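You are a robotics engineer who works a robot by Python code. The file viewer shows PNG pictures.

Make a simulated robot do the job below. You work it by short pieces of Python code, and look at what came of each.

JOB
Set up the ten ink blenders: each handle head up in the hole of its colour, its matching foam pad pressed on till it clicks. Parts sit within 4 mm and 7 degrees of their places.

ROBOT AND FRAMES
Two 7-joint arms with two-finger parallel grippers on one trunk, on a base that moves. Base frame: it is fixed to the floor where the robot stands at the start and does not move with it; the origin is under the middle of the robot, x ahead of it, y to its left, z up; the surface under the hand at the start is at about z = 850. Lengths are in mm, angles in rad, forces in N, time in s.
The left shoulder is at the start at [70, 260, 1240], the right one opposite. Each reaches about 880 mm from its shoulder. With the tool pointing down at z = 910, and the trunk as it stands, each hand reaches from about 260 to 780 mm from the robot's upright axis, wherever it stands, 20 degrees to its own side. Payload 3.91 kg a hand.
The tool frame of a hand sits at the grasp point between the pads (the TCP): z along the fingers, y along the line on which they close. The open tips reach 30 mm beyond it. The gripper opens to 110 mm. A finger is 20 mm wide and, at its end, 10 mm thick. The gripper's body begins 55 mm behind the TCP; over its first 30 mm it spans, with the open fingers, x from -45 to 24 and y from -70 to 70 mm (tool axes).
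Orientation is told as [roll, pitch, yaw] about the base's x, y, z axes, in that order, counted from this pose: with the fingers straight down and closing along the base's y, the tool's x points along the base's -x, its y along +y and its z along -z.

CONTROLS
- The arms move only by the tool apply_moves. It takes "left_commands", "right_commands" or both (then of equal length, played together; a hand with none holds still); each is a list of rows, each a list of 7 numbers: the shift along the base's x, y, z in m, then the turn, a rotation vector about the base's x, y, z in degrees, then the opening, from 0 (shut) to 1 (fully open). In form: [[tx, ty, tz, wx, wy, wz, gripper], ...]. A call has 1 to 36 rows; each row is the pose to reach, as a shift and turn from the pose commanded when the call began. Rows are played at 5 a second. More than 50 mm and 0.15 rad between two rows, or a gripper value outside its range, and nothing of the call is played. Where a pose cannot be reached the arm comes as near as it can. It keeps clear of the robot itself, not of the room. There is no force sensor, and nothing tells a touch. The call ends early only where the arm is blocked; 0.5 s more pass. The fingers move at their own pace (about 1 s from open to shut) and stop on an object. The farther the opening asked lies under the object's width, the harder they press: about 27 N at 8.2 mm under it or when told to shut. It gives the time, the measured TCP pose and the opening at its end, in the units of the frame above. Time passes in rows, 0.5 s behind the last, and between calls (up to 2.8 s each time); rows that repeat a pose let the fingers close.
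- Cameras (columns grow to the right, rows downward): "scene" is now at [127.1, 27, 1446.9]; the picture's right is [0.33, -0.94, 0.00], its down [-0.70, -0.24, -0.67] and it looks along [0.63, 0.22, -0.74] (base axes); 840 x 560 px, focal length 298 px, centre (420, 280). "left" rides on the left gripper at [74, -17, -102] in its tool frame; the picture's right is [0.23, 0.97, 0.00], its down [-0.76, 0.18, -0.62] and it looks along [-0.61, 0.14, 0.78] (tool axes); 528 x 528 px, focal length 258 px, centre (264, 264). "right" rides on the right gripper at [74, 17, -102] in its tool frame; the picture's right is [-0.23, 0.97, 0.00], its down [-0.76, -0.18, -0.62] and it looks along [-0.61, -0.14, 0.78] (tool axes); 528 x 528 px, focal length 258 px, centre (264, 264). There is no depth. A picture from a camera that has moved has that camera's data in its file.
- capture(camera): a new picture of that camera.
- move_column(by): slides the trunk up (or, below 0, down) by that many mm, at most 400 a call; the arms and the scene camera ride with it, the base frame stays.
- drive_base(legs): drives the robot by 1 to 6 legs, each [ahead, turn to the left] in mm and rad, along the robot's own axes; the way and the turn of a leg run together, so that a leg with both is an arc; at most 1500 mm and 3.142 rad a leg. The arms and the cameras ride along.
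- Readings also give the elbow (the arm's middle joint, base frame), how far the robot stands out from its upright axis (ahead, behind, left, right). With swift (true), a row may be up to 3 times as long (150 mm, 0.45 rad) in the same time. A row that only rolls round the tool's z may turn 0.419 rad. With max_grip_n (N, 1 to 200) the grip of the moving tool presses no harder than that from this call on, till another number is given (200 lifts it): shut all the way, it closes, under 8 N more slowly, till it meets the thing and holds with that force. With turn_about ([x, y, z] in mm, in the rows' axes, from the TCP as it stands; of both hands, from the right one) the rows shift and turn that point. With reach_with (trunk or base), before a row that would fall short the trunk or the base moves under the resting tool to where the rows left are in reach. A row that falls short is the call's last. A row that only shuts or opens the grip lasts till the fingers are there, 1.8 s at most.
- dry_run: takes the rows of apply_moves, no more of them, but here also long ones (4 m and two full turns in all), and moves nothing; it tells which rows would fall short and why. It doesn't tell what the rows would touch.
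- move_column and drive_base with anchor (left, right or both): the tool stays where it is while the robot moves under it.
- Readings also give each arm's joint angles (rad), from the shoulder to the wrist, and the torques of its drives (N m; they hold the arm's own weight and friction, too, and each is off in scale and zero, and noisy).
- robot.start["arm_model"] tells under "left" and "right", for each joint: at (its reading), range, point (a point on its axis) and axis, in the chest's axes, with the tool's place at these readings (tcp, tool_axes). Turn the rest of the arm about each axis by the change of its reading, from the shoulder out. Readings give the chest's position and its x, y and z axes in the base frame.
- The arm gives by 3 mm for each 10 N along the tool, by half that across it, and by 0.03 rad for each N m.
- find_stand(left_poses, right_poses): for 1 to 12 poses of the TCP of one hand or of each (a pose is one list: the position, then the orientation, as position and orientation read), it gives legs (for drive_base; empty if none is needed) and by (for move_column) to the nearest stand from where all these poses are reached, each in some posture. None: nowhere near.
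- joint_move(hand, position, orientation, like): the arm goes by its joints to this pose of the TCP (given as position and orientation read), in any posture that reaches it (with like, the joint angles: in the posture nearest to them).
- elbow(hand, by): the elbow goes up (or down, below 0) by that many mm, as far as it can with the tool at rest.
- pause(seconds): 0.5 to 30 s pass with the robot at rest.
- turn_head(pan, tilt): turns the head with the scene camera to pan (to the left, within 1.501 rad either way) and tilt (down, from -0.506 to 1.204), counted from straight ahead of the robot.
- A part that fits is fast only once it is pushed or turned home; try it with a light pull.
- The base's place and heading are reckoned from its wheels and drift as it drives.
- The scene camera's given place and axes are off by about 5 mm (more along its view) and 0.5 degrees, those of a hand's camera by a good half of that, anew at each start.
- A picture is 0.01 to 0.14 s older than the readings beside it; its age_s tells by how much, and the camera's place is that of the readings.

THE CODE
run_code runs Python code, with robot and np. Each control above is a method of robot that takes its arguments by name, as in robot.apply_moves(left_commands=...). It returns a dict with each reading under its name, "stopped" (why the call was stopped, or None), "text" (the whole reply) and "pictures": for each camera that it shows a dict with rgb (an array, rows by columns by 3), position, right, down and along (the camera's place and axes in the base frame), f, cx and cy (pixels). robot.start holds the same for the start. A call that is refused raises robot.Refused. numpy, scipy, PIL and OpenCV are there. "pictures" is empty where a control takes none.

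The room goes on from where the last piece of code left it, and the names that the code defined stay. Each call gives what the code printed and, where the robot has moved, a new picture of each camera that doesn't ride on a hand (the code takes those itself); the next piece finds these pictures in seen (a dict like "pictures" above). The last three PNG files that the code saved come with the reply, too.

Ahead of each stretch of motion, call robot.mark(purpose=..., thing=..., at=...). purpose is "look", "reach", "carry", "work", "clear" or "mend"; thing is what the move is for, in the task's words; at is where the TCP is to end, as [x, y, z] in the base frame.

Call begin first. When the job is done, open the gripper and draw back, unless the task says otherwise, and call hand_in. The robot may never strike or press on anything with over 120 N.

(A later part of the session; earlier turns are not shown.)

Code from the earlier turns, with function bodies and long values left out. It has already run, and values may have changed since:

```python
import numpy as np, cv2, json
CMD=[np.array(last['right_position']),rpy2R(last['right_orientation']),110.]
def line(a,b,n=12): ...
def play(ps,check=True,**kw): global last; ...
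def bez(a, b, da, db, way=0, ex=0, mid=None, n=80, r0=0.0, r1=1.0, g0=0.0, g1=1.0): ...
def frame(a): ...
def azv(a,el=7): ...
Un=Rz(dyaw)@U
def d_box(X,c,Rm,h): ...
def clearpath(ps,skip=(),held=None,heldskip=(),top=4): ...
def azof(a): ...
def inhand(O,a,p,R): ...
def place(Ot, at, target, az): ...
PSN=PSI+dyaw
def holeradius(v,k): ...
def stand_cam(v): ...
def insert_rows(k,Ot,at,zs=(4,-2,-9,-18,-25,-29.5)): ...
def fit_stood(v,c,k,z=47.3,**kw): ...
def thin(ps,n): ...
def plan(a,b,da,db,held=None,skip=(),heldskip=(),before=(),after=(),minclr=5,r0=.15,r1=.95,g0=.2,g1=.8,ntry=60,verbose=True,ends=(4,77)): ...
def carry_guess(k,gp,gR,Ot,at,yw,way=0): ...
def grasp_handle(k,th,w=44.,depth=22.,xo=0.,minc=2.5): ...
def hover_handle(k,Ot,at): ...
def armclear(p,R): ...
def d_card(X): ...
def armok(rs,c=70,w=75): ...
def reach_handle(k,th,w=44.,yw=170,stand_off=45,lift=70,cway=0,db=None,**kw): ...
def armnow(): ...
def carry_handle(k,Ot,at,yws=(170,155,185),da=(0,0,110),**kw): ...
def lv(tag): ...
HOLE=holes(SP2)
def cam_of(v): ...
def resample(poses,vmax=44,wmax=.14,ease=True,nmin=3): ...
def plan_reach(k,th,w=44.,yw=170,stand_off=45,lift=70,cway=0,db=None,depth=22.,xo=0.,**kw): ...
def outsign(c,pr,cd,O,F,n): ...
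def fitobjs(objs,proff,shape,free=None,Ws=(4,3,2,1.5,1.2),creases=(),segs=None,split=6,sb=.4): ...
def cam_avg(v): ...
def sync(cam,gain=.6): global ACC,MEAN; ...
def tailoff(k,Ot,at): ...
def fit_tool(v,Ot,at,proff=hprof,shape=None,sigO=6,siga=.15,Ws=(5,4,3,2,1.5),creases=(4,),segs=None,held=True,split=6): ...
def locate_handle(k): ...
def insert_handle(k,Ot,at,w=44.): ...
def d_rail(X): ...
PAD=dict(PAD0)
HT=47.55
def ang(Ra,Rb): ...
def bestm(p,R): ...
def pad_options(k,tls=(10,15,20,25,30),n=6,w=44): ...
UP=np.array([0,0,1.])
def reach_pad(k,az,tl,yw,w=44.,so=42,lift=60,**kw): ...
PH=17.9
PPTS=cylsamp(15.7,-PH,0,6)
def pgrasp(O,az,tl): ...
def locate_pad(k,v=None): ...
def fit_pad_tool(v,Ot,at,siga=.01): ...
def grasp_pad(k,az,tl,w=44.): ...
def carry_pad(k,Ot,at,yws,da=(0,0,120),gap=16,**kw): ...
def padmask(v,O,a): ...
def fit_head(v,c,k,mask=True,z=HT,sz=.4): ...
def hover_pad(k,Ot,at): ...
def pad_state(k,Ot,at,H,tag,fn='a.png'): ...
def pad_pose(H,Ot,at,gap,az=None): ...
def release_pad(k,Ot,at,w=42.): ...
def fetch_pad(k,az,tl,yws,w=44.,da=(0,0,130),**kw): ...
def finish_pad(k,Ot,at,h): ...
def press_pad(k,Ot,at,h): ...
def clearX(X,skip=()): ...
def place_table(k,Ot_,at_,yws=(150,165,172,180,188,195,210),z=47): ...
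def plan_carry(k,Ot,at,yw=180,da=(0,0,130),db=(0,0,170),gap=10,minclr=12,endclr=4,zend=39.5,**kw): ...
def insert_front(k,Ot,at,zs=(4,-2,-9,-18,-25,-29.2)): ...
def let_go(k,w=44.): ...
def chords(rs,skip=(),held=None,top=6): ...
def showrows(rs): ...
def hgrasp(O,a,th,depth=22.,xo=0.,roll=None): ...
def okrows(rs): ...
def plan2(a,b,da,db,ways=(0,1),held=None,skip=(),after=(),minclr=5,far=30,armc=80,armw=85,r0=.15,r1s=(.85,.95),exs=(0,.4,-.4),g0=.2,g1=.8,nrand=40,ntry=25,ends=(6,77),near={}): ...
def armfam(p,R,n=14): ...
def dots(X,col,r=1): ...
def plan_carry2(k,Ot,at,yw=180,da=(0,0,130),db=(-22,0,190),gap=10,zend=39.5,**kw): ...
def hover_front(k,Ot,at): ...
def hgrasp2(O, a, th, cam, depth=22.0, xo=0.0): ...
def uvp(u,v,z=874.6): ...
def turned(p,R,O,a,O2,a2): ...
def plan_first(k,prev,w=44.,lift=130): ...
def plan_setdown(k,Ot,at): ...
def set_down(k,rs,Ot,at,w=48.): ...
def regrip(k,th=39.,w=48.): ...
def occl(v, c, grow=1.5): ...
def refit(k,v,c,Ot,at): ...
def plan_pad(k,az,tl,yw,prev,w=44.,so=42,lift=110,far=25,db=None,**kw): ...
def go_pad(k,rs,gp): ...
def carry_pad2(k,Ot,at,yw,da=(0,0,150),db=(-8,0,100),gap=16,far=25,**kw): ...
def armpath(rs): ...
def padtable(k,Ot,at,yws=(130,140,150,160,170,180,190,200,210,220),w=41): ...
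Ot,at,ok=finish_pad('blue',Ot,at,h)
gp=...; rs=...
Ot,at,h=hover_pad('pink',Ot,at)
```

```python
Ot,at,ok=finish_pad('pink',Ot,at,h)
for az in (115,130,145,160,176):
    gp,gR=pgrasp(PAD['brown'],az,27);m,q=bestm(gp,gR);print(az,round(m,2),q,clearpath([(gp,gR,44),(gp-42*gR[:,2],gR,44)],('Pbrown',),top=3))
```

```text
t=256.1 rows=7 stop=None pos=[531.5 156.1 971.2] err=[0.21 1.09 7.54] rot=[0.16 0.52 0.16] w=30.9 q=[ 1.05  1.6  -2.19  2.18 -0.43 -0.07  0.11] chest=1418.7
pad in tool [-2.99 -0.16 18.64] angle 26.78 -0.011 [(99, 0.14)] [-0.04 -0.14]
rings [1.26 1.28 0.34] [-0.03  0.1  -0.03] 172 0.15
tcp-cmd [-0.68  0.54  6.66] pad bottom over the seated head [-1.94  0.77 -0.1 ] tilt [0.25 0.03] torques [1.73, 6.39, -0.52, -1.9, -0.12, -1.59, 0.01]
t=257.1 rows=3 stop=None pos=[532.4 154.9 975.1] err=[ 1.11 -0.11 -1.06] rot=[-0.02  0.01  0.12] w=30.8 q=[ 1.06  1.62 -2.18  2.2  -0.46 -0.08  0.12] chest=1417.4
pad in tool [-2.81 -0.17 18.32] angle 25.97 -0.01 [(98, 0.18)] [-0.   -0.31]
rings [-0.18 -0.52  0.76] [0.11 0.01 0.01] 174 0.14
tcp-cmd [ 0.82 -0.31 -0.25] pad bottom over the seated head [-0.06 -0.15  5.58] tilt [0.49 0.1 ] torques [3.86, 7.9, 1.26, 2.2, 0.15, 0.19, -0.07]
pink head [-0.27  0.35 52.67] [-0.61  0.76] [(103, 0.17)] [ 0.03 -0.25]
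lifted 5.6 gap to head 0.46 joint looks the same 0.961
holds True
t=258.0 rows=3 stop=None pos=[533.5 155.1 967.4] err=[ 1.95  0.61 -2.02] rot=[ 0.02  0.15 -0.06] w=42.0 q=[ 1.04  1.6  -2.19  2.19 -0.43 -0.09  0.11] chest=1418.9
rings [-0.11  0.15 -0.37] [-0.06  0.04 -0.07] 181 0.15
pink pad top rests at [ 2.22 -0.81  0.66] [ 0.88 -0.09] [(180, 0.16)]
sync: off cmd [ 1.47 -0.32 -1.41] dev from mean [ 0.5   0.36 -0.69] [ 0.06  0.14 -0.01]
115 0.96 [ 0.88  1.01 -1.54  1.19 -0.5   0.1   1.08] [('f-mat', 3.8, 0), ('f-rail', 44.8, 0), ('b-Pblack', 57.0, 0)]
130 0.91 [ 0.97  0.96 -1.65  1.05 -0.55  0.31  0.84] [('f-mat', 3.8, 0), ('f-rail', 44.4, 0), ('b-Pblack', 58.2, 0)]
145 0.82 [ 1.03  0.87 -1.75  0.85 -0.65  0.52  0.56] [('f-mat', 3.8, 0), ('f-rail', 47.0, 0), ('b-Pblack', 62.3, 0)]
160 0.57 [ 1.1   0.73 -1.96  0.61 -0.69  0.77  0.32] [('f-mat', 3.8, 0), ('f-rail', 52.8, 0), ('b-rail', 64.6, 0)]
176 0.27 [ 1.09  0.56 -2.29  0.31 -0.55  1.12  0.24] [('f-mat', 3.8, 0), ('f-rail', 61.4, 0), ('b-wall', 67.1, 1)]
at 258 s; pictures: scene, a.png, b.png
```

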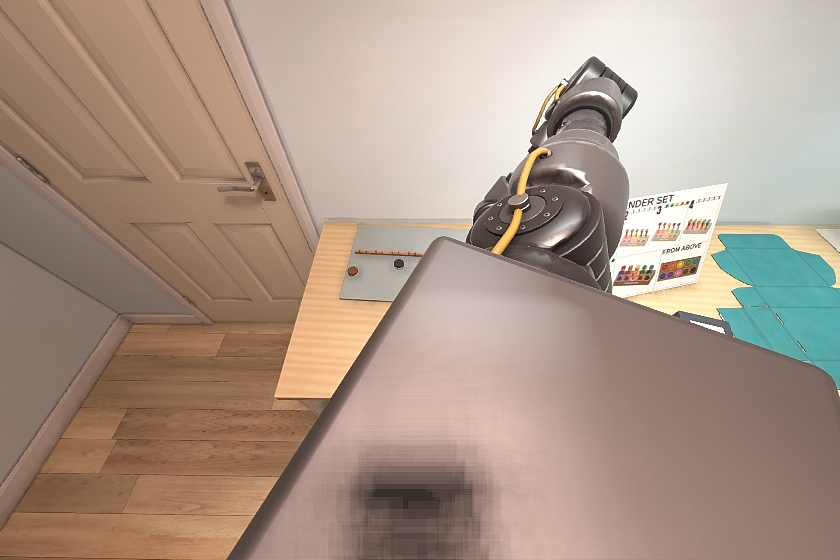

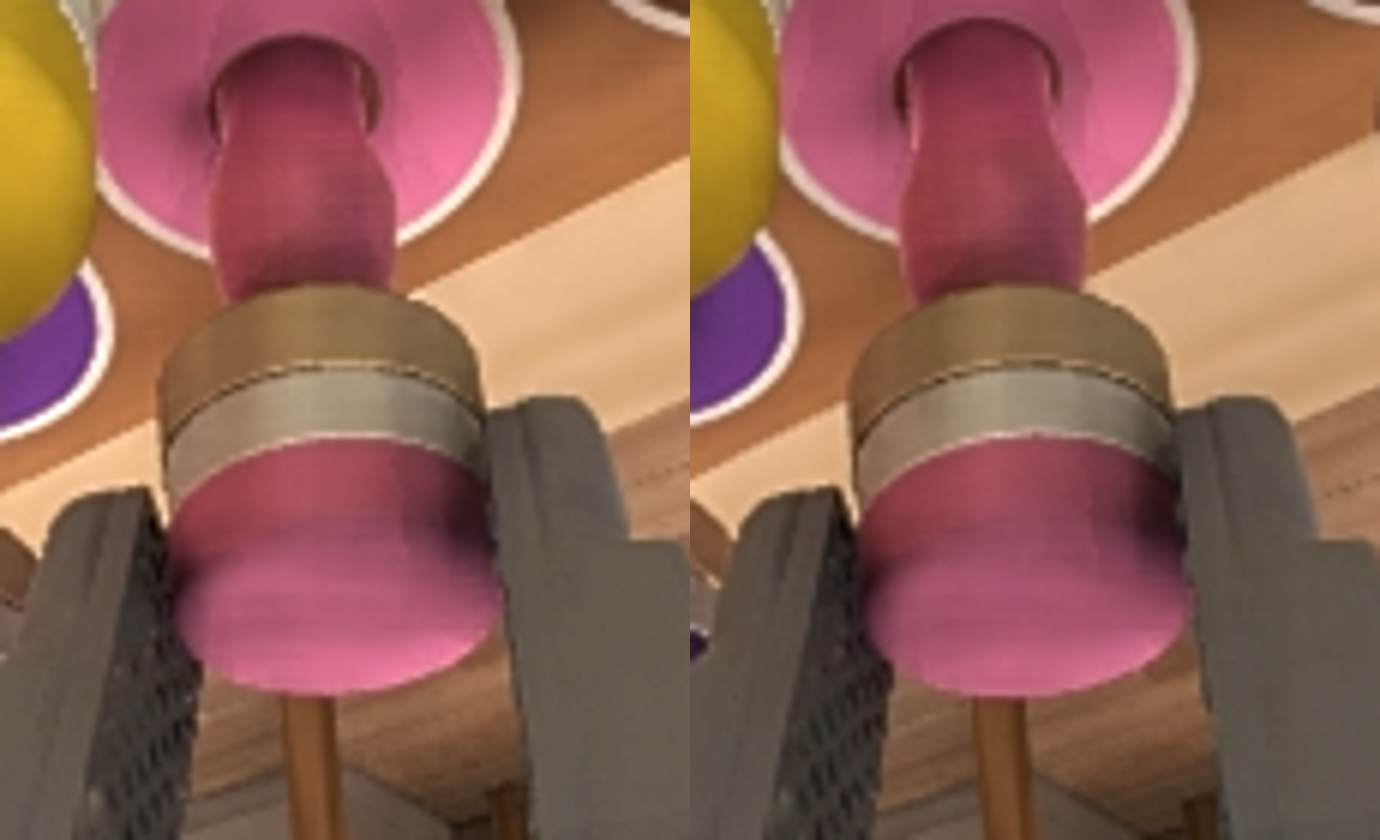

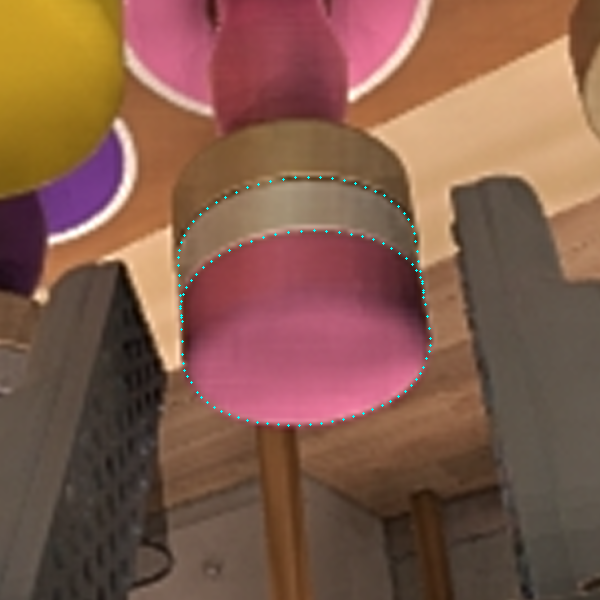

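```python
def plan_pad(k,az,tl,yw,prev,w=44.,so=42,lift=110,far=25,db=None,side=(0,0,0),**kw):
    gp,gR=pgrasp(PAD[k],az,tl);Ot,at=inhand(PAD[k],UP,gp,gR);pre=(gp-so*gR[:,2],gR,w)
    print('at pad',clearpath([(gp,gR,w),pre],('P'+k,),top=4),round(bestm(gp,gR)[0],2))
    hp,hR=place(Ot,at,HOLE[k]+[0,0,HT+PH+16],PSN+yw)
    aft=bez((gp,gR,0),(hp,hR,0),np.array([0,0,150]),np.array([0,0,100]),r0=.12,r1=.9)[16::16]+[(hp-[0,0,23],hR,0)]
    near={'f-'+x+kk:(5 if kk==prev else 9) for x in 'HP' for kk in HOLE if HOLE[kk]@Un<560}
    rs=plan2(tuple(CMD),pre,-40*CMD[1][:,2]+[0,0,lift]+np.array(side),-35*gR[:,2]+[0,0,30] if db is None else np.array(db),after=[(gp,gR,w)]+aft,minclr=18,far=far,near=near,armc=100,r1s=(.85,.92),**kw)
    print(chords(rs,top=10));showrows(rs);return rs,gp
rs,gp=plan_pad('brown',155,27,160,'pink',lift=105,db=(10,-10,65),side=(0,-15,0))
```

```text
at pad [('f-mat', 3.8, 0), ('f-rail', 50.5, 0), ('b-rail', 64.1, 0), ('b-Pblack', 70.8, 0)] 0.67
plan2: dry runs 1 rows 13 way 0 ex 0 r1 0.85 mid None arm [ 257  122 1098] [('f-Ppink', 11.7, 0), ('f-Ppurple', 20.7, 0), ('f-Hpink', 28.1, 0), ('f-Hbrown', 29.0, 0), ('f-Pyellow', 30.2, 0), ('f-Porange', 32.9, 1)]
[('f-Ppink', 4.9, 0), ('f-Hpink', 9.2, 0), ('f-Ppurple', 10.1, 0), ('f-Hbrown', 11.1, 0), ('f-Hpurple', 17.7, 0), ('f-Pyellow', 25.3, 0), ('f-Pbrown', 28.7, 38), ('f-Porange', 29.0, 0), ('f-Hyellow', 33.2, 0), ('f-Horange', 38.0, 0)]
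   [537. 154. 988.] 176 26 42
   [ 552.  175. 1019.] 175 26 42
   [ 572.  208. 1032.] 173 26 42
   [ 590.  244. 1035.] 171 26 42
   [ 608.  281. 1033.] 168 26 43
   [ 625.  318. 1027.] 166 27 43
   [ 642.  354. 1018.] 163 27 43
   [ 658.  390. 1007.] 161 27 43
   [673. 426. 994.] 158 27 44
   [687. 461. 977.] 156 27 44
   [698. 493. 955.] 155 27 44
   [702. 509. 937.] 155 27 44
   [702. 512. 929.] 155 27 44
at 258 s; pictures: scene
```

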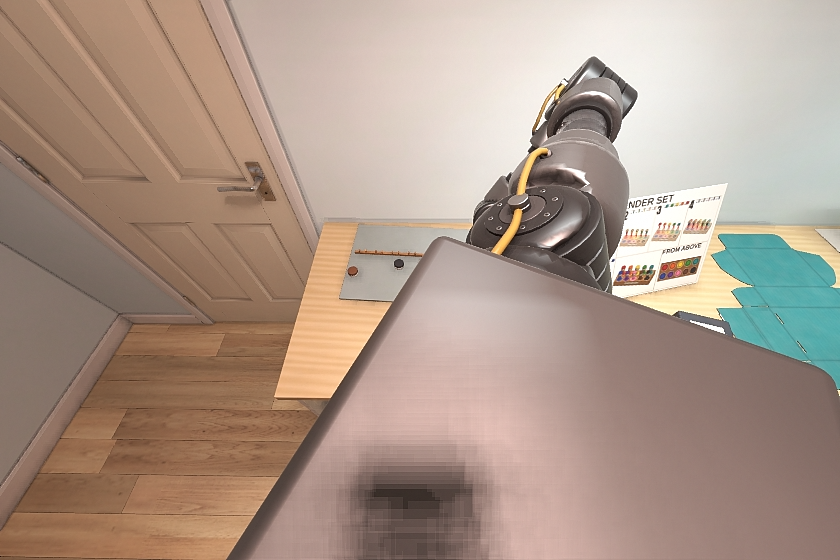

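```python
go_pad('brown',rs,gp)
Ot,at=grasp_pad('brown',155,27,44.)
padtable('brown',Ot,at,(150,155,160,165,170))
carry_pad2('brown',Ot,at,160,da=(5,-5,150),db=(0,0,125))
Ot,at,h=hover_pad('brown',Ot,at)
```

```text
t=261.3 rows=13 stop=None pos=[701.8 512.5 929.5] err=[-0.11  0.68  0.01] rot=[-0.08 -0.04  0.01] w=44.1 q=[ 1.15  0.89 -1.84  0.82 -0.78  0.63  0.35] chest=1418.9
brown [675.59 525.24 875.61] moved [0.37 0.97 0.31] [(161, 0.12)] [0.22 0.07]
sync: off cmd [-0.37  1.12 -0.35] dev from mean [-0.07  1.18 -0.67] [-0.03 -0.05 -0.  ]
approach [('f-mat', 4.1, 10), ('f-Pbrown', 6.1, 8), ('f-rail', 50.4, 10), ('b-rail', 64.4, 10)]
t=263.0 rows=5 stop=None pos=[685.8 520.  893.3] err=[ 0.81 -0.85  0.92] rot=[ 0.02 -0.09 -0.04] w=31.0 q=[ 1.07  0.79 -1.84  0.69 -0.72  0.66  0.36] chest=1418.9
planned [-1.63  0.   19.65] by readings [-1.96 -0.15 21.05]
pad in tool [-1.7  -0.08 19.55] angle 26.59 0.002 [(87, 0.13)] [ 0.06 -0.08]
brown 150: 0.35 Ppink 10.2 | 155: 0.35 Ppink 9.4 | 160: 0.35 Ppink 9.3 | 165: 0.35 Ppink 9.7 | 170: 0.35 Ppink 10.6
end [('f-Ppink', 8.8, 2), ('f-Hblack', 11.5, 3), ('f-Hpink', 14.4, 3), ('f-Pgreen', 26.0, 3)]
plan2: dry runs 1 rows 14 way 0 ex 0 r1 0.85 mid None arm [ 261  142 1083] [('held-Ppink', 30.9, 22), ('f-Ppink', 32.6, 22), ('held-Pgreen', 35.2, 22), ('held-Hbrown', 35.9, 22), ('f-Hbrown', 39.7, 22), ('held-mat', 43.2, 0)]
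chords [('held-mat', 7.9, 0), ('f-mat', 11.3, 0), ('held-Hbrown', 15.9, 41), ('f-Ppink', 17.4, 41), ('f-Hbrown', 18.7, 41), ('f-Hblack', 25.1, 41), ('held-Ppink', 26.1, 40), ('f-Hpink', 29.3, 41), ('held-Pgreen', 30.1, 40), ('held-Hpink', 30.5, 41)]
   [685. 517. 914.] 155 27 0
   [679. 496. 951.] 155 27 0
   [669. 465. 980.] 157 27 0
   [ 658.  429. 1002.] 159 27 0
   [ 645.  390. 1019.] 161 27 0
   [ 632.  351. 1033.] 163 27 0
   [ 619.  310. 1043.] 166 27 0
   [ 605.  269. 1049.] 168 27 0
   [ 591.  228. 1052.] 170 27 0
   [ 577.  187. 1050.] 172 27 0
   [ 563.  146. 1042.] 175 27 0
   [ 551.  111. 1020.] 176 27 0
   [547. 100. 997.] 176 27 0
   [547.  99. 988.] 176 27 0
t=266.3 rows=14 stop=None pos=[547.   99.  988.4] err=[0.01 0.09 0.5 ] rot=[-0.02 -0.    0.19] w=31.0 q=[ 1.01  1.77 -2.21  2.21 -0.43 -0.02 -0.01] chest=1418.8
pad in tool [-1.84  0.01 19.85] angle 26.33 0.004 [(103, 0.1)] [ 0.02 -0.1 ]
rings [-0.17 -0.69  0.84] [ 0.05  0.06 -0.04] 190 0.12
sync: off cmd [ 0.12 -0.37  1.03] dev from mean [0.07 0.3  0.56] [0.05 0.   0.12]
brown head [ 0.86  0.16 47.52] [-0.49 -0.33] [(168, 0.16)] [-0.03 -0.07]
mat pad bottom - head [-0.74 -0.52 17.06] tilt [ 0.   -0.05]
hover pad bottom - head [-1.08 -0.56 16.85] tilt [ 0.25 -0.15]
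at 266 s; pictures: scene, b.png, a.png
```

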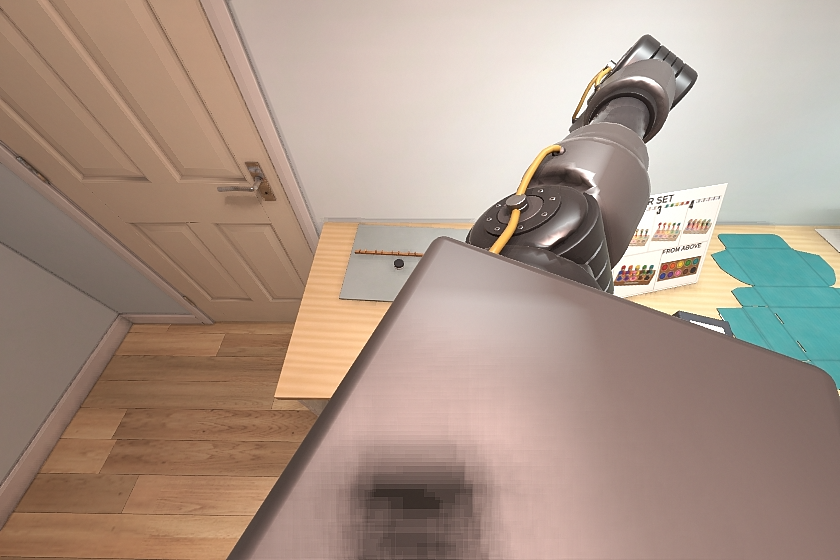

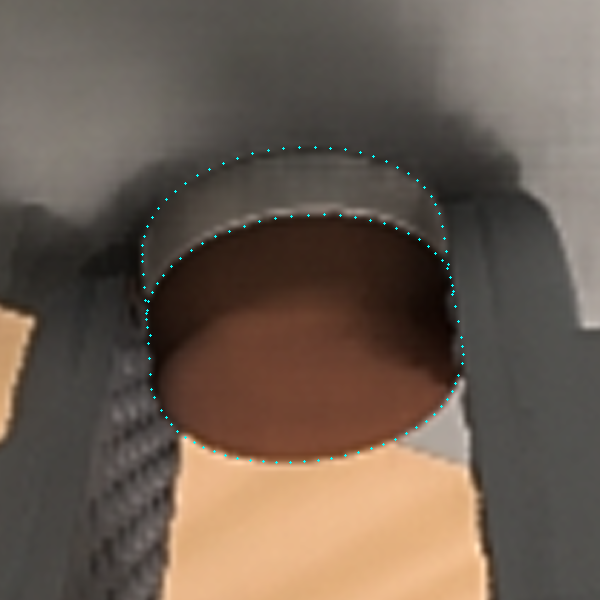

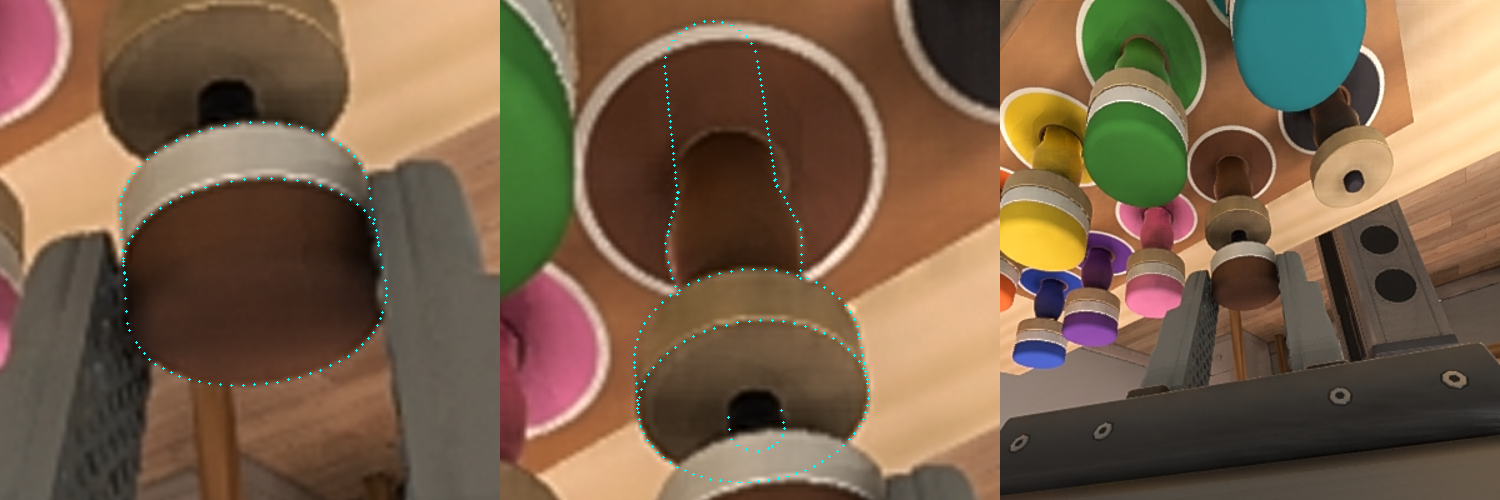

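```python
Ot,at,ok=finish_pad('brown',Ot,at,h)
for az in (140,155,165,176):
    gp,gR=pgrasp(PAD['black'],az,27);m,q=bestm(gp,gR);print(az,round(m,2),q,clearpath([(gp,gR,44),(gp-42*gR[:,2],gR,44)],('Pblack',),top=4),armpath([(gp-42*gR[:,2],gR,0)]))
```

```text
t=268.1 rows=7 stop=None pos=[546.8  98.6 971.3] err=[-1.15 -0.5   6.27] rot=[-0.03  0.53 -0.15] w=31.0 q=[ 0.85  1.69 -2.15  2.15 -0.32 -0.01 -0.01] chest=1417.4
pad in tool [-2.6  -0.1  20.45] angle 27.38 0.007 [(101, 0.18)] [-0.07 -0.17]
rings [-0.75 -0.41  0.56] [ 0.01  0.05 -0.11] 173 0.16
tcp-cmd [-1.47  0.34  6.67] pad bottom over the seated head [-2.59  0.6  -0.52] tilt [-0.36 -0.22] torques [0.15, 8.72, -0.46, -2.35, 0.07, -1.8, 0.08]
t=269.1 rows=3 stop=None pos=[549.3 100.4 976.8] err=[ 1.35  1.3  -0.73] rot=[-0.24 -0.08 -0.36] w=31.0 q=[ 0.85  1.71 -2.13  2.18 -0.35 -0.03 -0.  ] chest=1417.6
pad in tool [-2.11 -0.09 19.99] angle 25.52 0.008 [(99, 0.14)] [-0.   -0.24]
rings [0.09 0.47 0.17] [ 0.04 -0.04 -0.09] 172 0.12
tcp-cmd [ 0.12  0.85 -0.23] pad bottom over the seated head [-0.51  1.    5.14] tilt [ 0.79 -0.18] torques [1.32, 10.14, 0.02, 2.05, 0.16, 0.3, -0.01]
brown head [-0.    1.16 52.29] [-0.69 -0.01] [(95, 0.18)] [-0.04 -0.06]
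lifted 5.1 gap to head 0.4 joint looks the same 0.854
holds False
140 0.91 [ 0.82  1.17 -1.61  1.06 -0.56  0.51  0.52] [('f-mat', 3.8, 0), ('f-rail', 7.1, 0), ('b-rail', 63.9, 0), ('b-mat', 73.2, 0)] [(304, 110, 1098)]
155 0.78 [ 0.95  1.08 -1.78  0.89 -0.66  0.67  0.24] [('f-mat', 3.8, 0), ('f-rail', 9.9, 0), ('b-wall', 57.7, 1), ('b-rail', 63.9, 0)] [(361, 87, 1098)]
165 0.68 [ 0.99  0.99 -1.85  0.74 -0.79  0.77 -0.  ] [('f-mat', 3.8, 0), ('f-rail', 12.4, 0), ('b-wall', 44.5, 1), ('b-rail', 63.9, 0)] [(398, 99, 1098)]
176 0.54 [ 1.03  0.88 -2.01  0.58 -0.84  0.91 -0.2 ] [('f-mat', 3.8, 0), ('f-rail', 17.9, 0), ('b-wall', 34.4, 1), ('b-rail', 63.9, 0)] [(372, 91, 1098)]
at 269 s; pictures: scene, a.png
```

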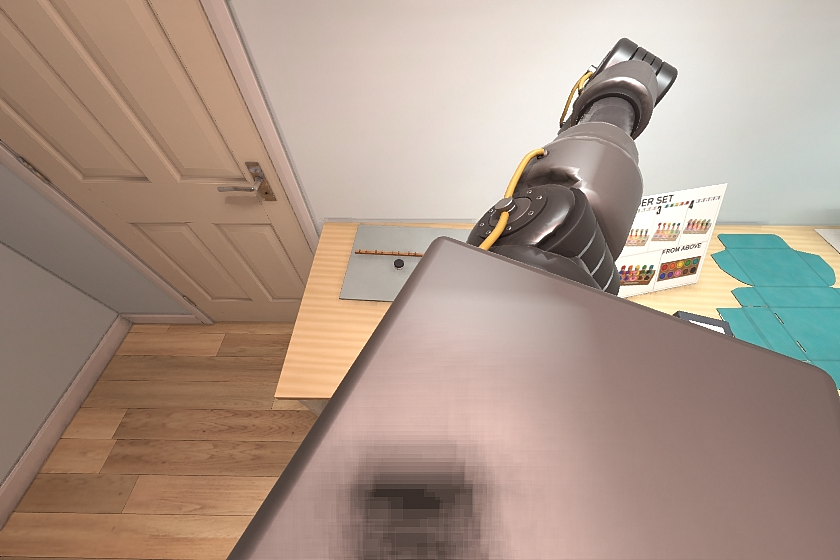

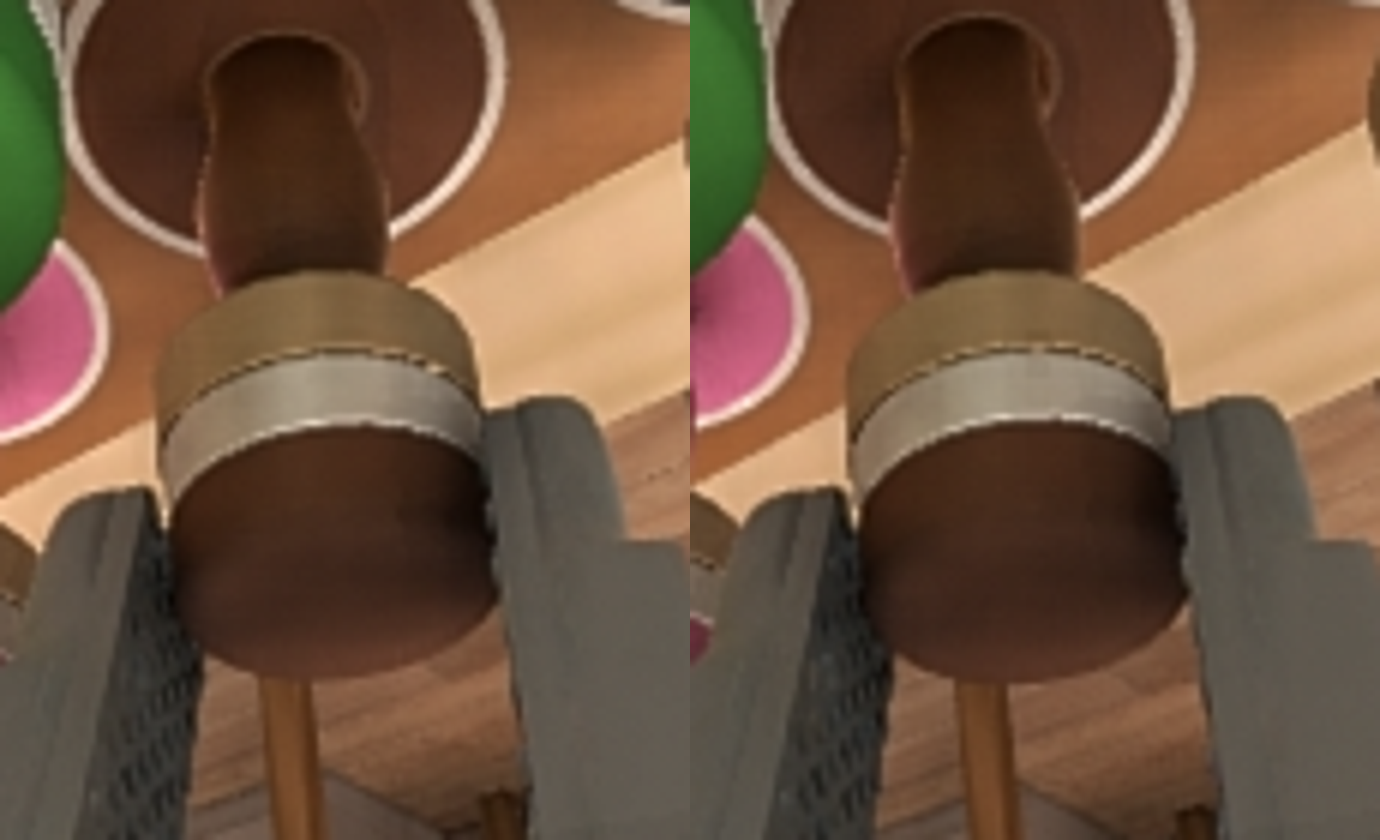

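```python
release_pad('brown',Ot,at)
rs,gp=plan_pad('black',160,27,160,'brown',lift=100,db=(-10,-10,55),side=(0,-12,0),far=35,armw=80)
```

```text
t=270.0 rows=3 stop=None pos=[547.8  99.9 972.4] err=[0.57 1.06 1.09] rot=[-0.13  0.27 -0.22] w=41.7 q=[ 0.85  1.7  -2.15  2.17 -0.32 -0.05  0.01] chest=1417.6
rings [ 0.38 -0.22 -0.46] [0.   0.04 0.04] 168 0.1
brown pad top rests at [0.83 0.64 0.45] [0.38 0.  ] [(173, 0.16)]
sync: off cmd [0.38 0.05 0.15] dev from mean [0.37 0.2  0.43] [-0.08  0.16 -0.27]
at pad [('f-mat', 3.8, 0), ('f-rail', 10.6, 0), ('b-wall', 50.5, 1), ('b-rail', 63.9, 0)] 0.74
plan2: dry runs 1 rows 12 way 0 ex 0 r1 0.85 mid None arm [ 256   85 1098] [('f-Pbrown', 13.4, 0), ('f-Ppink', 21.9, 0), ('f-Hbrown', 30.2, 0), ('f-Pgreen', 30.3, 0), ('f-Hblack', 31.2, 0), ('f-Pyellow', 33.8, 1)]
[('f-Pbrown', 5.1, 0), ('f-Ppink', 9.5, 0), ('f-Hbrown', 11.3, 0), ('f-Hblack', 14.0, 0), ('f-Hpink', 19.4, 0), ('f-rail', 24.6, 35), ('f-Pgreen', 26.4, 0), ('f-Pblack', 28.7, 35), ('f-Pyellow', 29.6, 0), ('f-Hgreen', 33.8, 0)]
   [552.  99. 991.] 176 26 42
   [ 572.  117. 1021.] 175 26 42
   [ 598.  147. 1032.] 173 26 42
   [ 623.  180. 1032.] 171 26 43
   [ 648.  212. 1027.] 169 26 43
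   [ 672.  245. 1018.] 167 26 43
   [ 695.  277. 1007.] 165 27 43
   [718. 308. 992.] 163 27 44
   [740. 339. 975.] 161 27 44
   [760. 367. 954.] 160 27 44
   [771. 382. 937.] 160 27 44
   [773. 384. 929.] 160 27 44
at 270 s; pictures: scene, b.png
```

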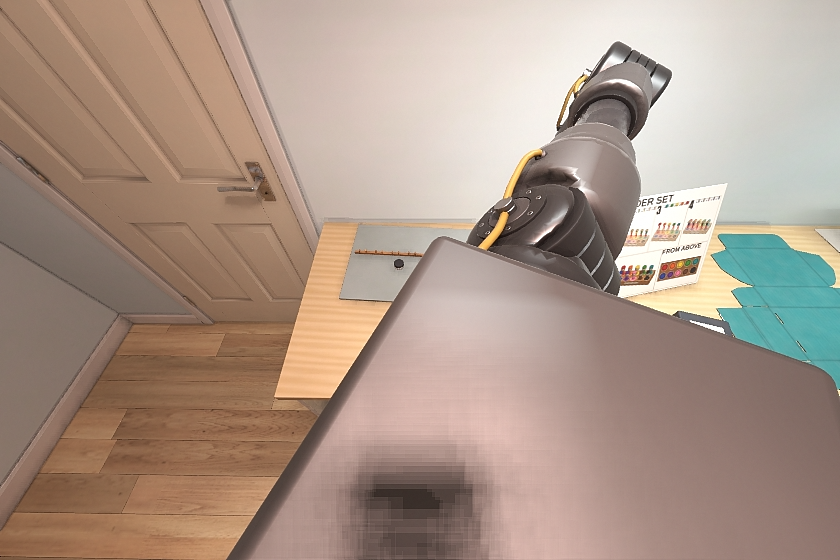

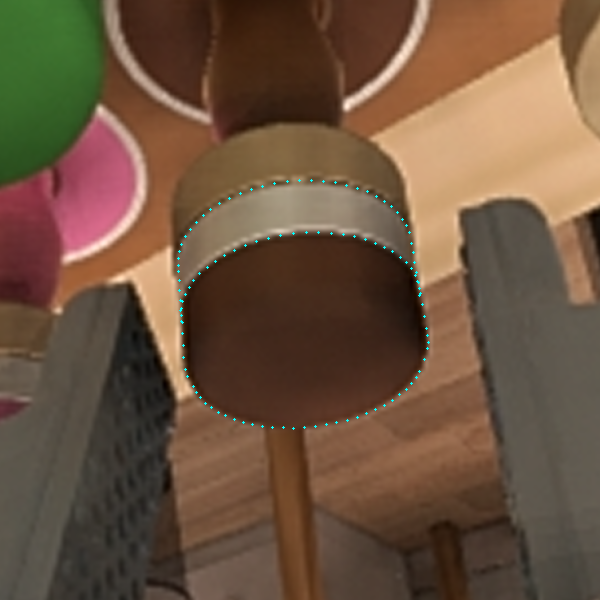

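```python
go_pad('black',rs,gp);armnow()
Ot,at=grasp_pad('black',160,27,44.)
padtable('black',Ot,at,(145,150,155,160,165))
carry_pad2('black',Ot,at,156,da=(-15,-10,150),db=(0,0,120),armw=80)
Ot,at,h=hover_pad('black',Ot,at)
```

```text
t=273.1 rows=12 stop=None pos=[773.9 383.8 930.4] err=[ 0.84 -0.49  0.91] rot=[-0.24  0.07 -0.13] w=43.7 q=[ 1.02  1.1  -1.75  0.84 -0.88  0.7   0.02] chest=1417.3
black [744.12 394.36 875.7 ] moved [-1.28 -0.01  0.4 ] [(156, 0.11)] [0.25 0.1 ]
sync: off cmd [ 0.12 -0.88  1.  ] dev from mean [ 0.3  -0.67  1.1 ] [-0.18  0.1  -0.14]
arm now: card 381.0 wall 106.0
approach [('f-mat', 4.2, 10), ('f-Pblack', 6.2, 8), ('f-rail', 11.8, 10), ('b-wall', 50.5, 0)]
t=275.0 rows=5 stop=None pos=[755.4 391.4 890.5] err=[ 1.53  0.59 -1.97] rot=[-0.01 -0.32 -0.14] w=30.7 q=[ 0.93  1.03 -1.71  0.8  -0.8   0.68  0.05] chest=1417.3
planned [-1.63 -0.   19.65] by readings [-3.58 -0.18 18.96]
pad in tool [-2.05 -0.21 17.61] angle 26.35 -0.002 [(87, 0.13)] [ 0.07 -0.09]
black 145: 0.41 Pbrown 10.9 | 150: 0.41 Pbrown 9.8 | 155: 0.41 Pbrown 9.2 | 160: 0.40 Pbrown 9.3 | 165: 0.40 Pbrown 9.9
end [('f-Pbrown', 8.8, 2), ('f-Hbrown', 13.3, 3), ('f-Pteal', 24.4, 3), ('f-Pgreen', 29.2, 3)]
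plan2: dry runs 1 rows 13 way 0 ex 0 r1 0.85 mid None arm [ 245   99 1082] [('held-Pbrown', 31.2, 22), ('f-Pbrown', 31.6, 22), ('held-Pteal', 34.3, 22), ('held-Hblack', 35.1, 22), ('f-Hblack', 37.1, 22), ('f-Pteal', 40.8, 22)]
chords [('held-mat', 9.7, 0), ('f-mat', 11.3, 0), ('held-Hblack', 15.9, 38), ('f-Pbrown', 16.2, 38), ('f-Hblack', 17.3, 38), ('f-rail', 21.2, 0), ('held-Pbrown', 26.2, 37), ('f-Hbrown', 28.3, 38), ('held-rail', 29.1, 0), ('held-Pteal', 30.1, 37)]
   [751. 387. 914.] 160 27 0
   [739. 369. 951.] 160 27 0
   [723. 341. 980.] 161 27 0
   [ 704.  309. 1003.] 162 27 0
   [ 685.  274. 1021.] 164 27 0
   [ 666.  237. 1034.] 165 27 0
   [ 645.  200. 1043.] 167 27 0
   [ 625.  162. 1048.] 168 27 0
   [ 605.  123. 1048.] 169 26 0
   [ 585.   86. 1040.] 171 26 0
   [ 568.   53. 1018.] 172 26 0
   [562.  43. 995.] 172 26 0
   [562.  43. 986.] 172 26 0
t=278.1 rows=13 stop=None pos=[562.3  41.4 986.3] err=[ 0.3  -1.14  0.25] rot=[-0.02 -0.28  0.22] w=30.7 q=[ 0.87  1.83 -2.29  2.15 -0.24  0.05 -0.13] chest=1417.9
pad in tool [-1.98 -0.19 17.53] angle 26.14 -0.005 [(101, 0.09)] [ 0.  -0.1]
rings [-0.32  0.85  1.1 ] [ 0.07  0.01 -0.01] 193 0.15
sync: off cmd [ 0.71 -0.41  0.96] dev from mean [ 0.78 -0.71  1.42] [-0.01 -0.31  0.15]
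black head [-0.79  0.6  47.7 ] [-0.86  0.37] [(163, 0.15)] [-0.01  0.11]
mat pad bottom - head [ 1.67 -1.03 16.76] tilt [-0.31  0.01]
hover pad bottom - head [ 1.69 -1.11 16.8 ] tilt [-0.08  0.11]
at 278 s; pictures: scene, b.png, a.png
```

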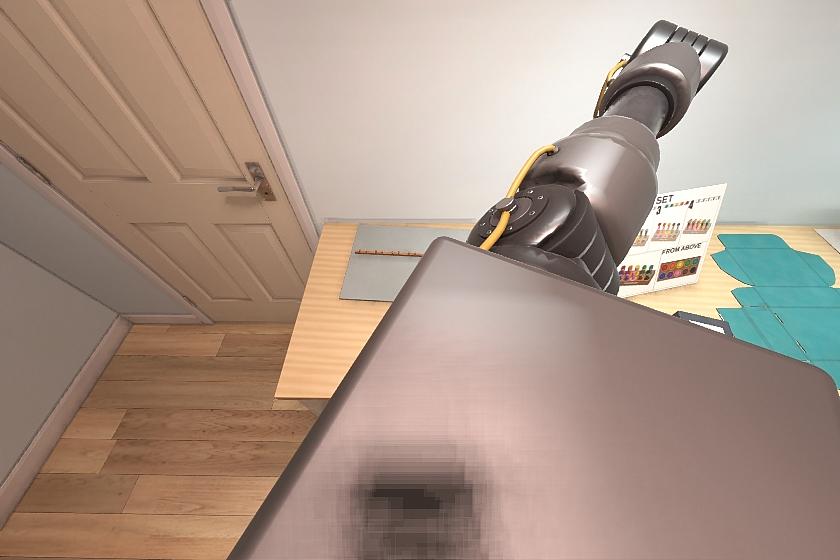

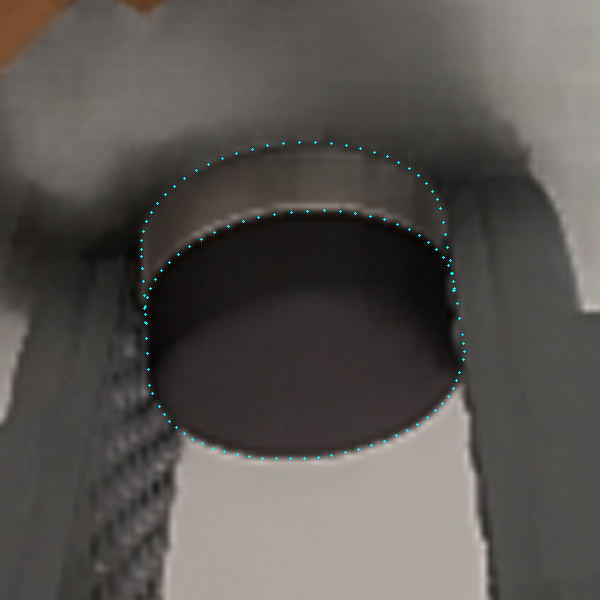

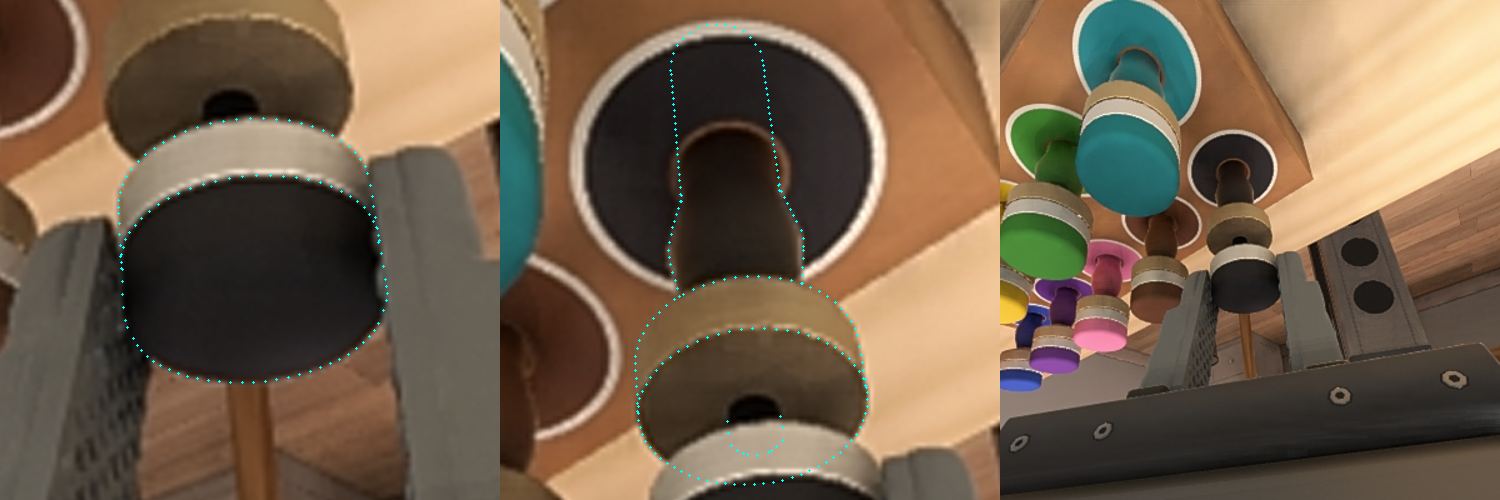

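```python
Ot,at,ok=finish_pad('black',Ot,at,h)
```

```text
t=279.8 rows=7 stop=None pos=[560.9  42.9 968.9] err=[-0.25 -0.28  5.85] rot=[-0.18  0.6  -0.03] w=30.7 q=[ 0.7   1.72 -2.23  2.09 -0.09  0.07 -0.11] chest=1421.2
pad in tool [-4.18 -0.6  16.69] angle 30.96 -0.033 [(96, 0.12)] [-0.12 -0.05]
rings [ 1.21  0.09 -0.15] [ 0.06  0.1  -0.07] 168 0.11
tcp-cmd [-0.98 -0.18  5.98] pad bottom over the seated head [-1.38 -0.35  0.89] tilt [-3.87  2.42] torques [1.82, 9.36, 0.25, -1.91, 0.73, -1.44, -0.14]
t=280.8 rows=3 stop=None pos=[560.1  43.7 975.4] err=[-1.05  0.52 -0.15] rot=[0.27 0.07 0.  ] w=30.7 q=[ 0.69  1.74 -2.22  2.11 -0.1   0.05 -0.12] chest=1421.0
pad in tool [-4.18 -0.61 16.71] angle 30.83 -0.033 [(97, 0.12)] [-0.12 -0.05]
rings [-0.8  -0.19  0.25] [ 0.07  0.04 -0.02] 180 0.14
tcp-cmd [-0.76  1.22 -1.5 ] pad bottom over the seated head [-0.97  1.27  5.82] tilt [-4.2  2. ] torques [0.65, 13.04, -1.39, 1.57, -0.11, 0.42, 0.09]
black head [-0.18  0.29 47.56] [-0.66  0.39] [(154, 0.15)] [-0.01  0.07]
lifted 5.8 gap to head 5.81 joint looks the same 0.63
holds False
at 281 s; pictures: scene, a.png
```

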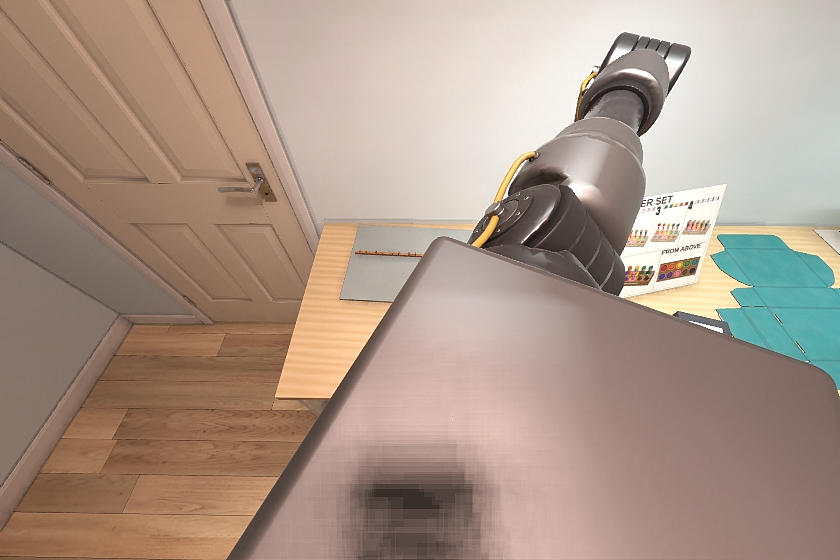

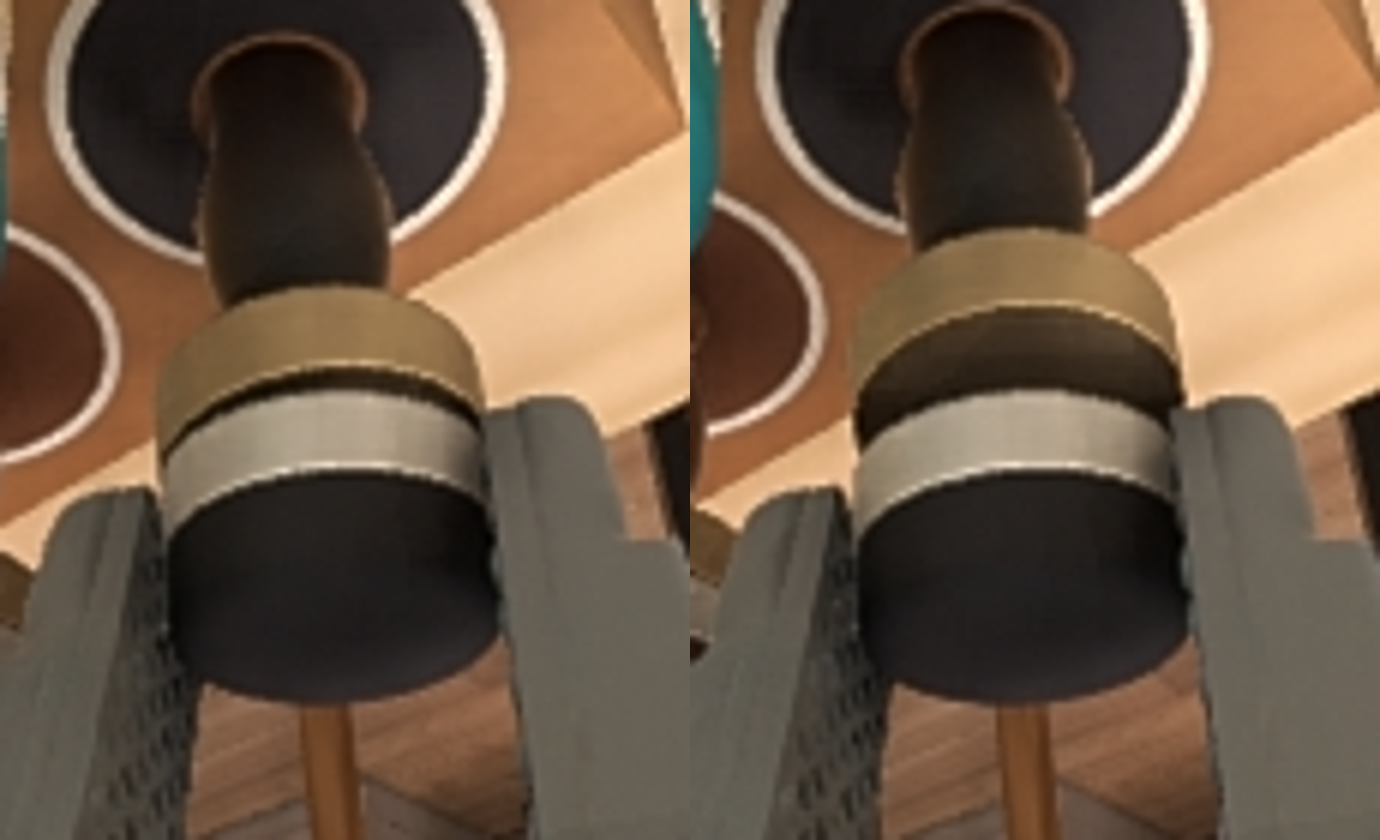

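```python
k='black';v=lv('pull black');c=stand_cam(v);sync(c);H=HOLE[k]+[-.2,.3,HT]
tgt=pad_pose(H,Ot,at,11,az=PSN+156);mid=line(tuple(CMD),tgt,4)
rs=[(CMD[0]+[0,0,2.5],CMD[1],0.),(mid[3][0]+[0,0,1],mid[3][1],0.),tgt]
print(chords(rs,held=PPTS@frame(at).T+Ot,top=6));print(clearpath([pad_pose(H,Ot,at,g,az=PSN+156)[:2]+(w_,) for g in (0,-1) for w_ in (31,42)],('Hblack',)))
robot.mark(purpose='mend',thing='black foam pad',at=tgt[0].tolist());play(rs)
Ot,at,h=hover_pad(k,Ot,at)
```

```text
rings [-0.8  -0.19  0.25] [ 0.07  0.04 -0.02] 180 0.14
sync: off cmd [-0.76  1.22 -1.5 ] dev from mean [-0.26  0.69 -0.57] [0.31 0.09 0.02]
[('held-Hblack', 6.0, 0), ('f-Hblack', 6.6, 0), ('f-Pbrown', 11.9, 0), ('f-Hbrown', 18.9, 0), ('held-Pbrown', 23.8, 0), ('held-Hbrown', 24.7, 0)]
[('f-Pbrown', 8.8, 1), ('f-Hbrown', 12.4, 3), ('f-Pteal', 21.9, 3), ('f-Pgreen', 28.1, 3)]
t=281.9 rows=3 stop=None pos=[565.3  42.9 979. ] err=[1.01 0.56 0.64] rot=[-0.03  0.07  0.11] w=30.7 q=[ 0.69  1.75 -2.2   2.06 -0.13  0.19 -0.17] chest=1420.6
pad in tool [-3.99 -0.57 16.33] angle 31.04 -0.037 [(97, 0.12)] [-0.07 -0.07]
rings [-0.41 -1.29  0.41] [ 0.02  0.02 -0.05] 165 0.16
sync: off cmd [0.65 0.3  0.04] dev from mean [ 0.43  0.63 -0.27] [-0.09  0.14  0.18]
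black head [-0.05  0.25 47.51] [-1.31  0.39] [(171, 0.14)] [-0.08 -0.13]
mat pad bottom - head [ 0.42  0.27 11.11] tilt [0.14 0.09]
hover pad bottom - head [ 0.83  0.12 11.34] tilt [-0.05  0.32]
at 282 s; pictures: scene, a.png
```

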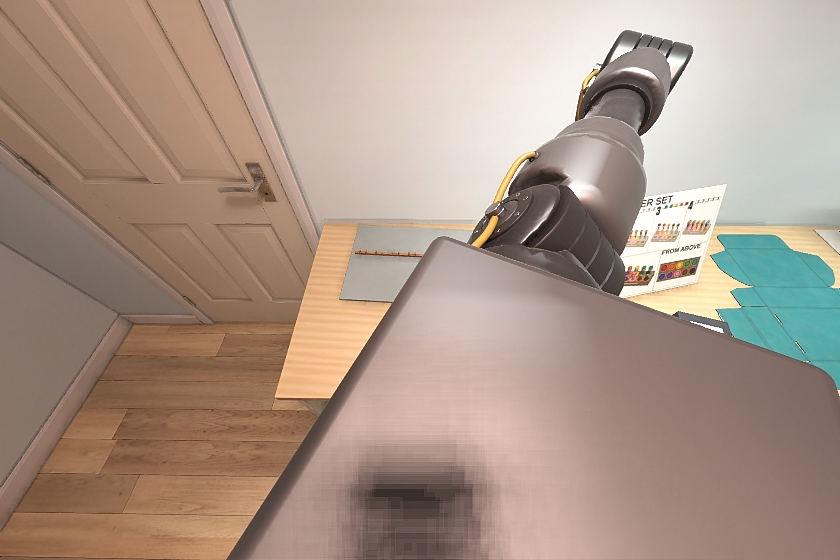

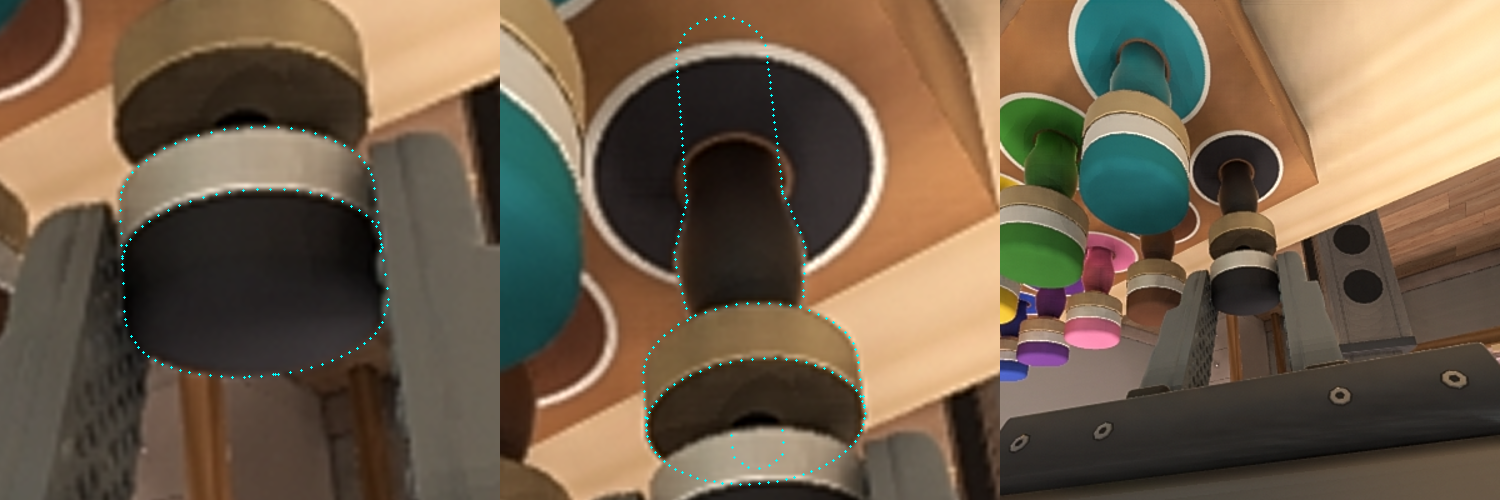

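```python
H=h['O'].copy();H[2]=HOLE[k][2]+HT;out=-azv(azof(CMD[1][:,2]),0)
rs=[pad_pose(H+out*b,Ot,at,g) for g,b in ((8,0),(5.5,0),(3,.1),(.5,.3),(-2,.6),(-4.5,.9),(-7,1.2),(-7,1.2))]
robot.mark(purpose='work',thing='black foam pad',at=pad_pose(H,Ot,at,0)[0].tolist());play(rs)
v,c,o,g,im1=pad_state(k,Ot,at,H,'press')
```

```text
t=283.7 rows=8 stop=None pos=[564.7  41.8 966.1] err=[-0.79 -0.4   5.88] rot=[ 0.03  0.43 -0.25] w=31.3 q=[ 0.68  1.7  -2.23  2.02 -0.08  0.2  -0.17] chest=1420.9
pad in tool [-4.1  -0.37 16.2 ] angle 30.28 -0.032 [(93, 0.14)] [-0.01 -0.24]
rings [-0.18  0.51  0.43] [ 0.05 -0.01 -0.05] 149 0.17
tcp-cmd [-1.15 -0.69  6.83] pad bottom over the seated head [-0.23 -0.87  0.2 ] tilt [ 1.05 -0.41] torques [0.44, 11.22, 0.06, -1.3, 0.46, -1.81, -0.08]
at 284 s; pictures: scene, a.png
```

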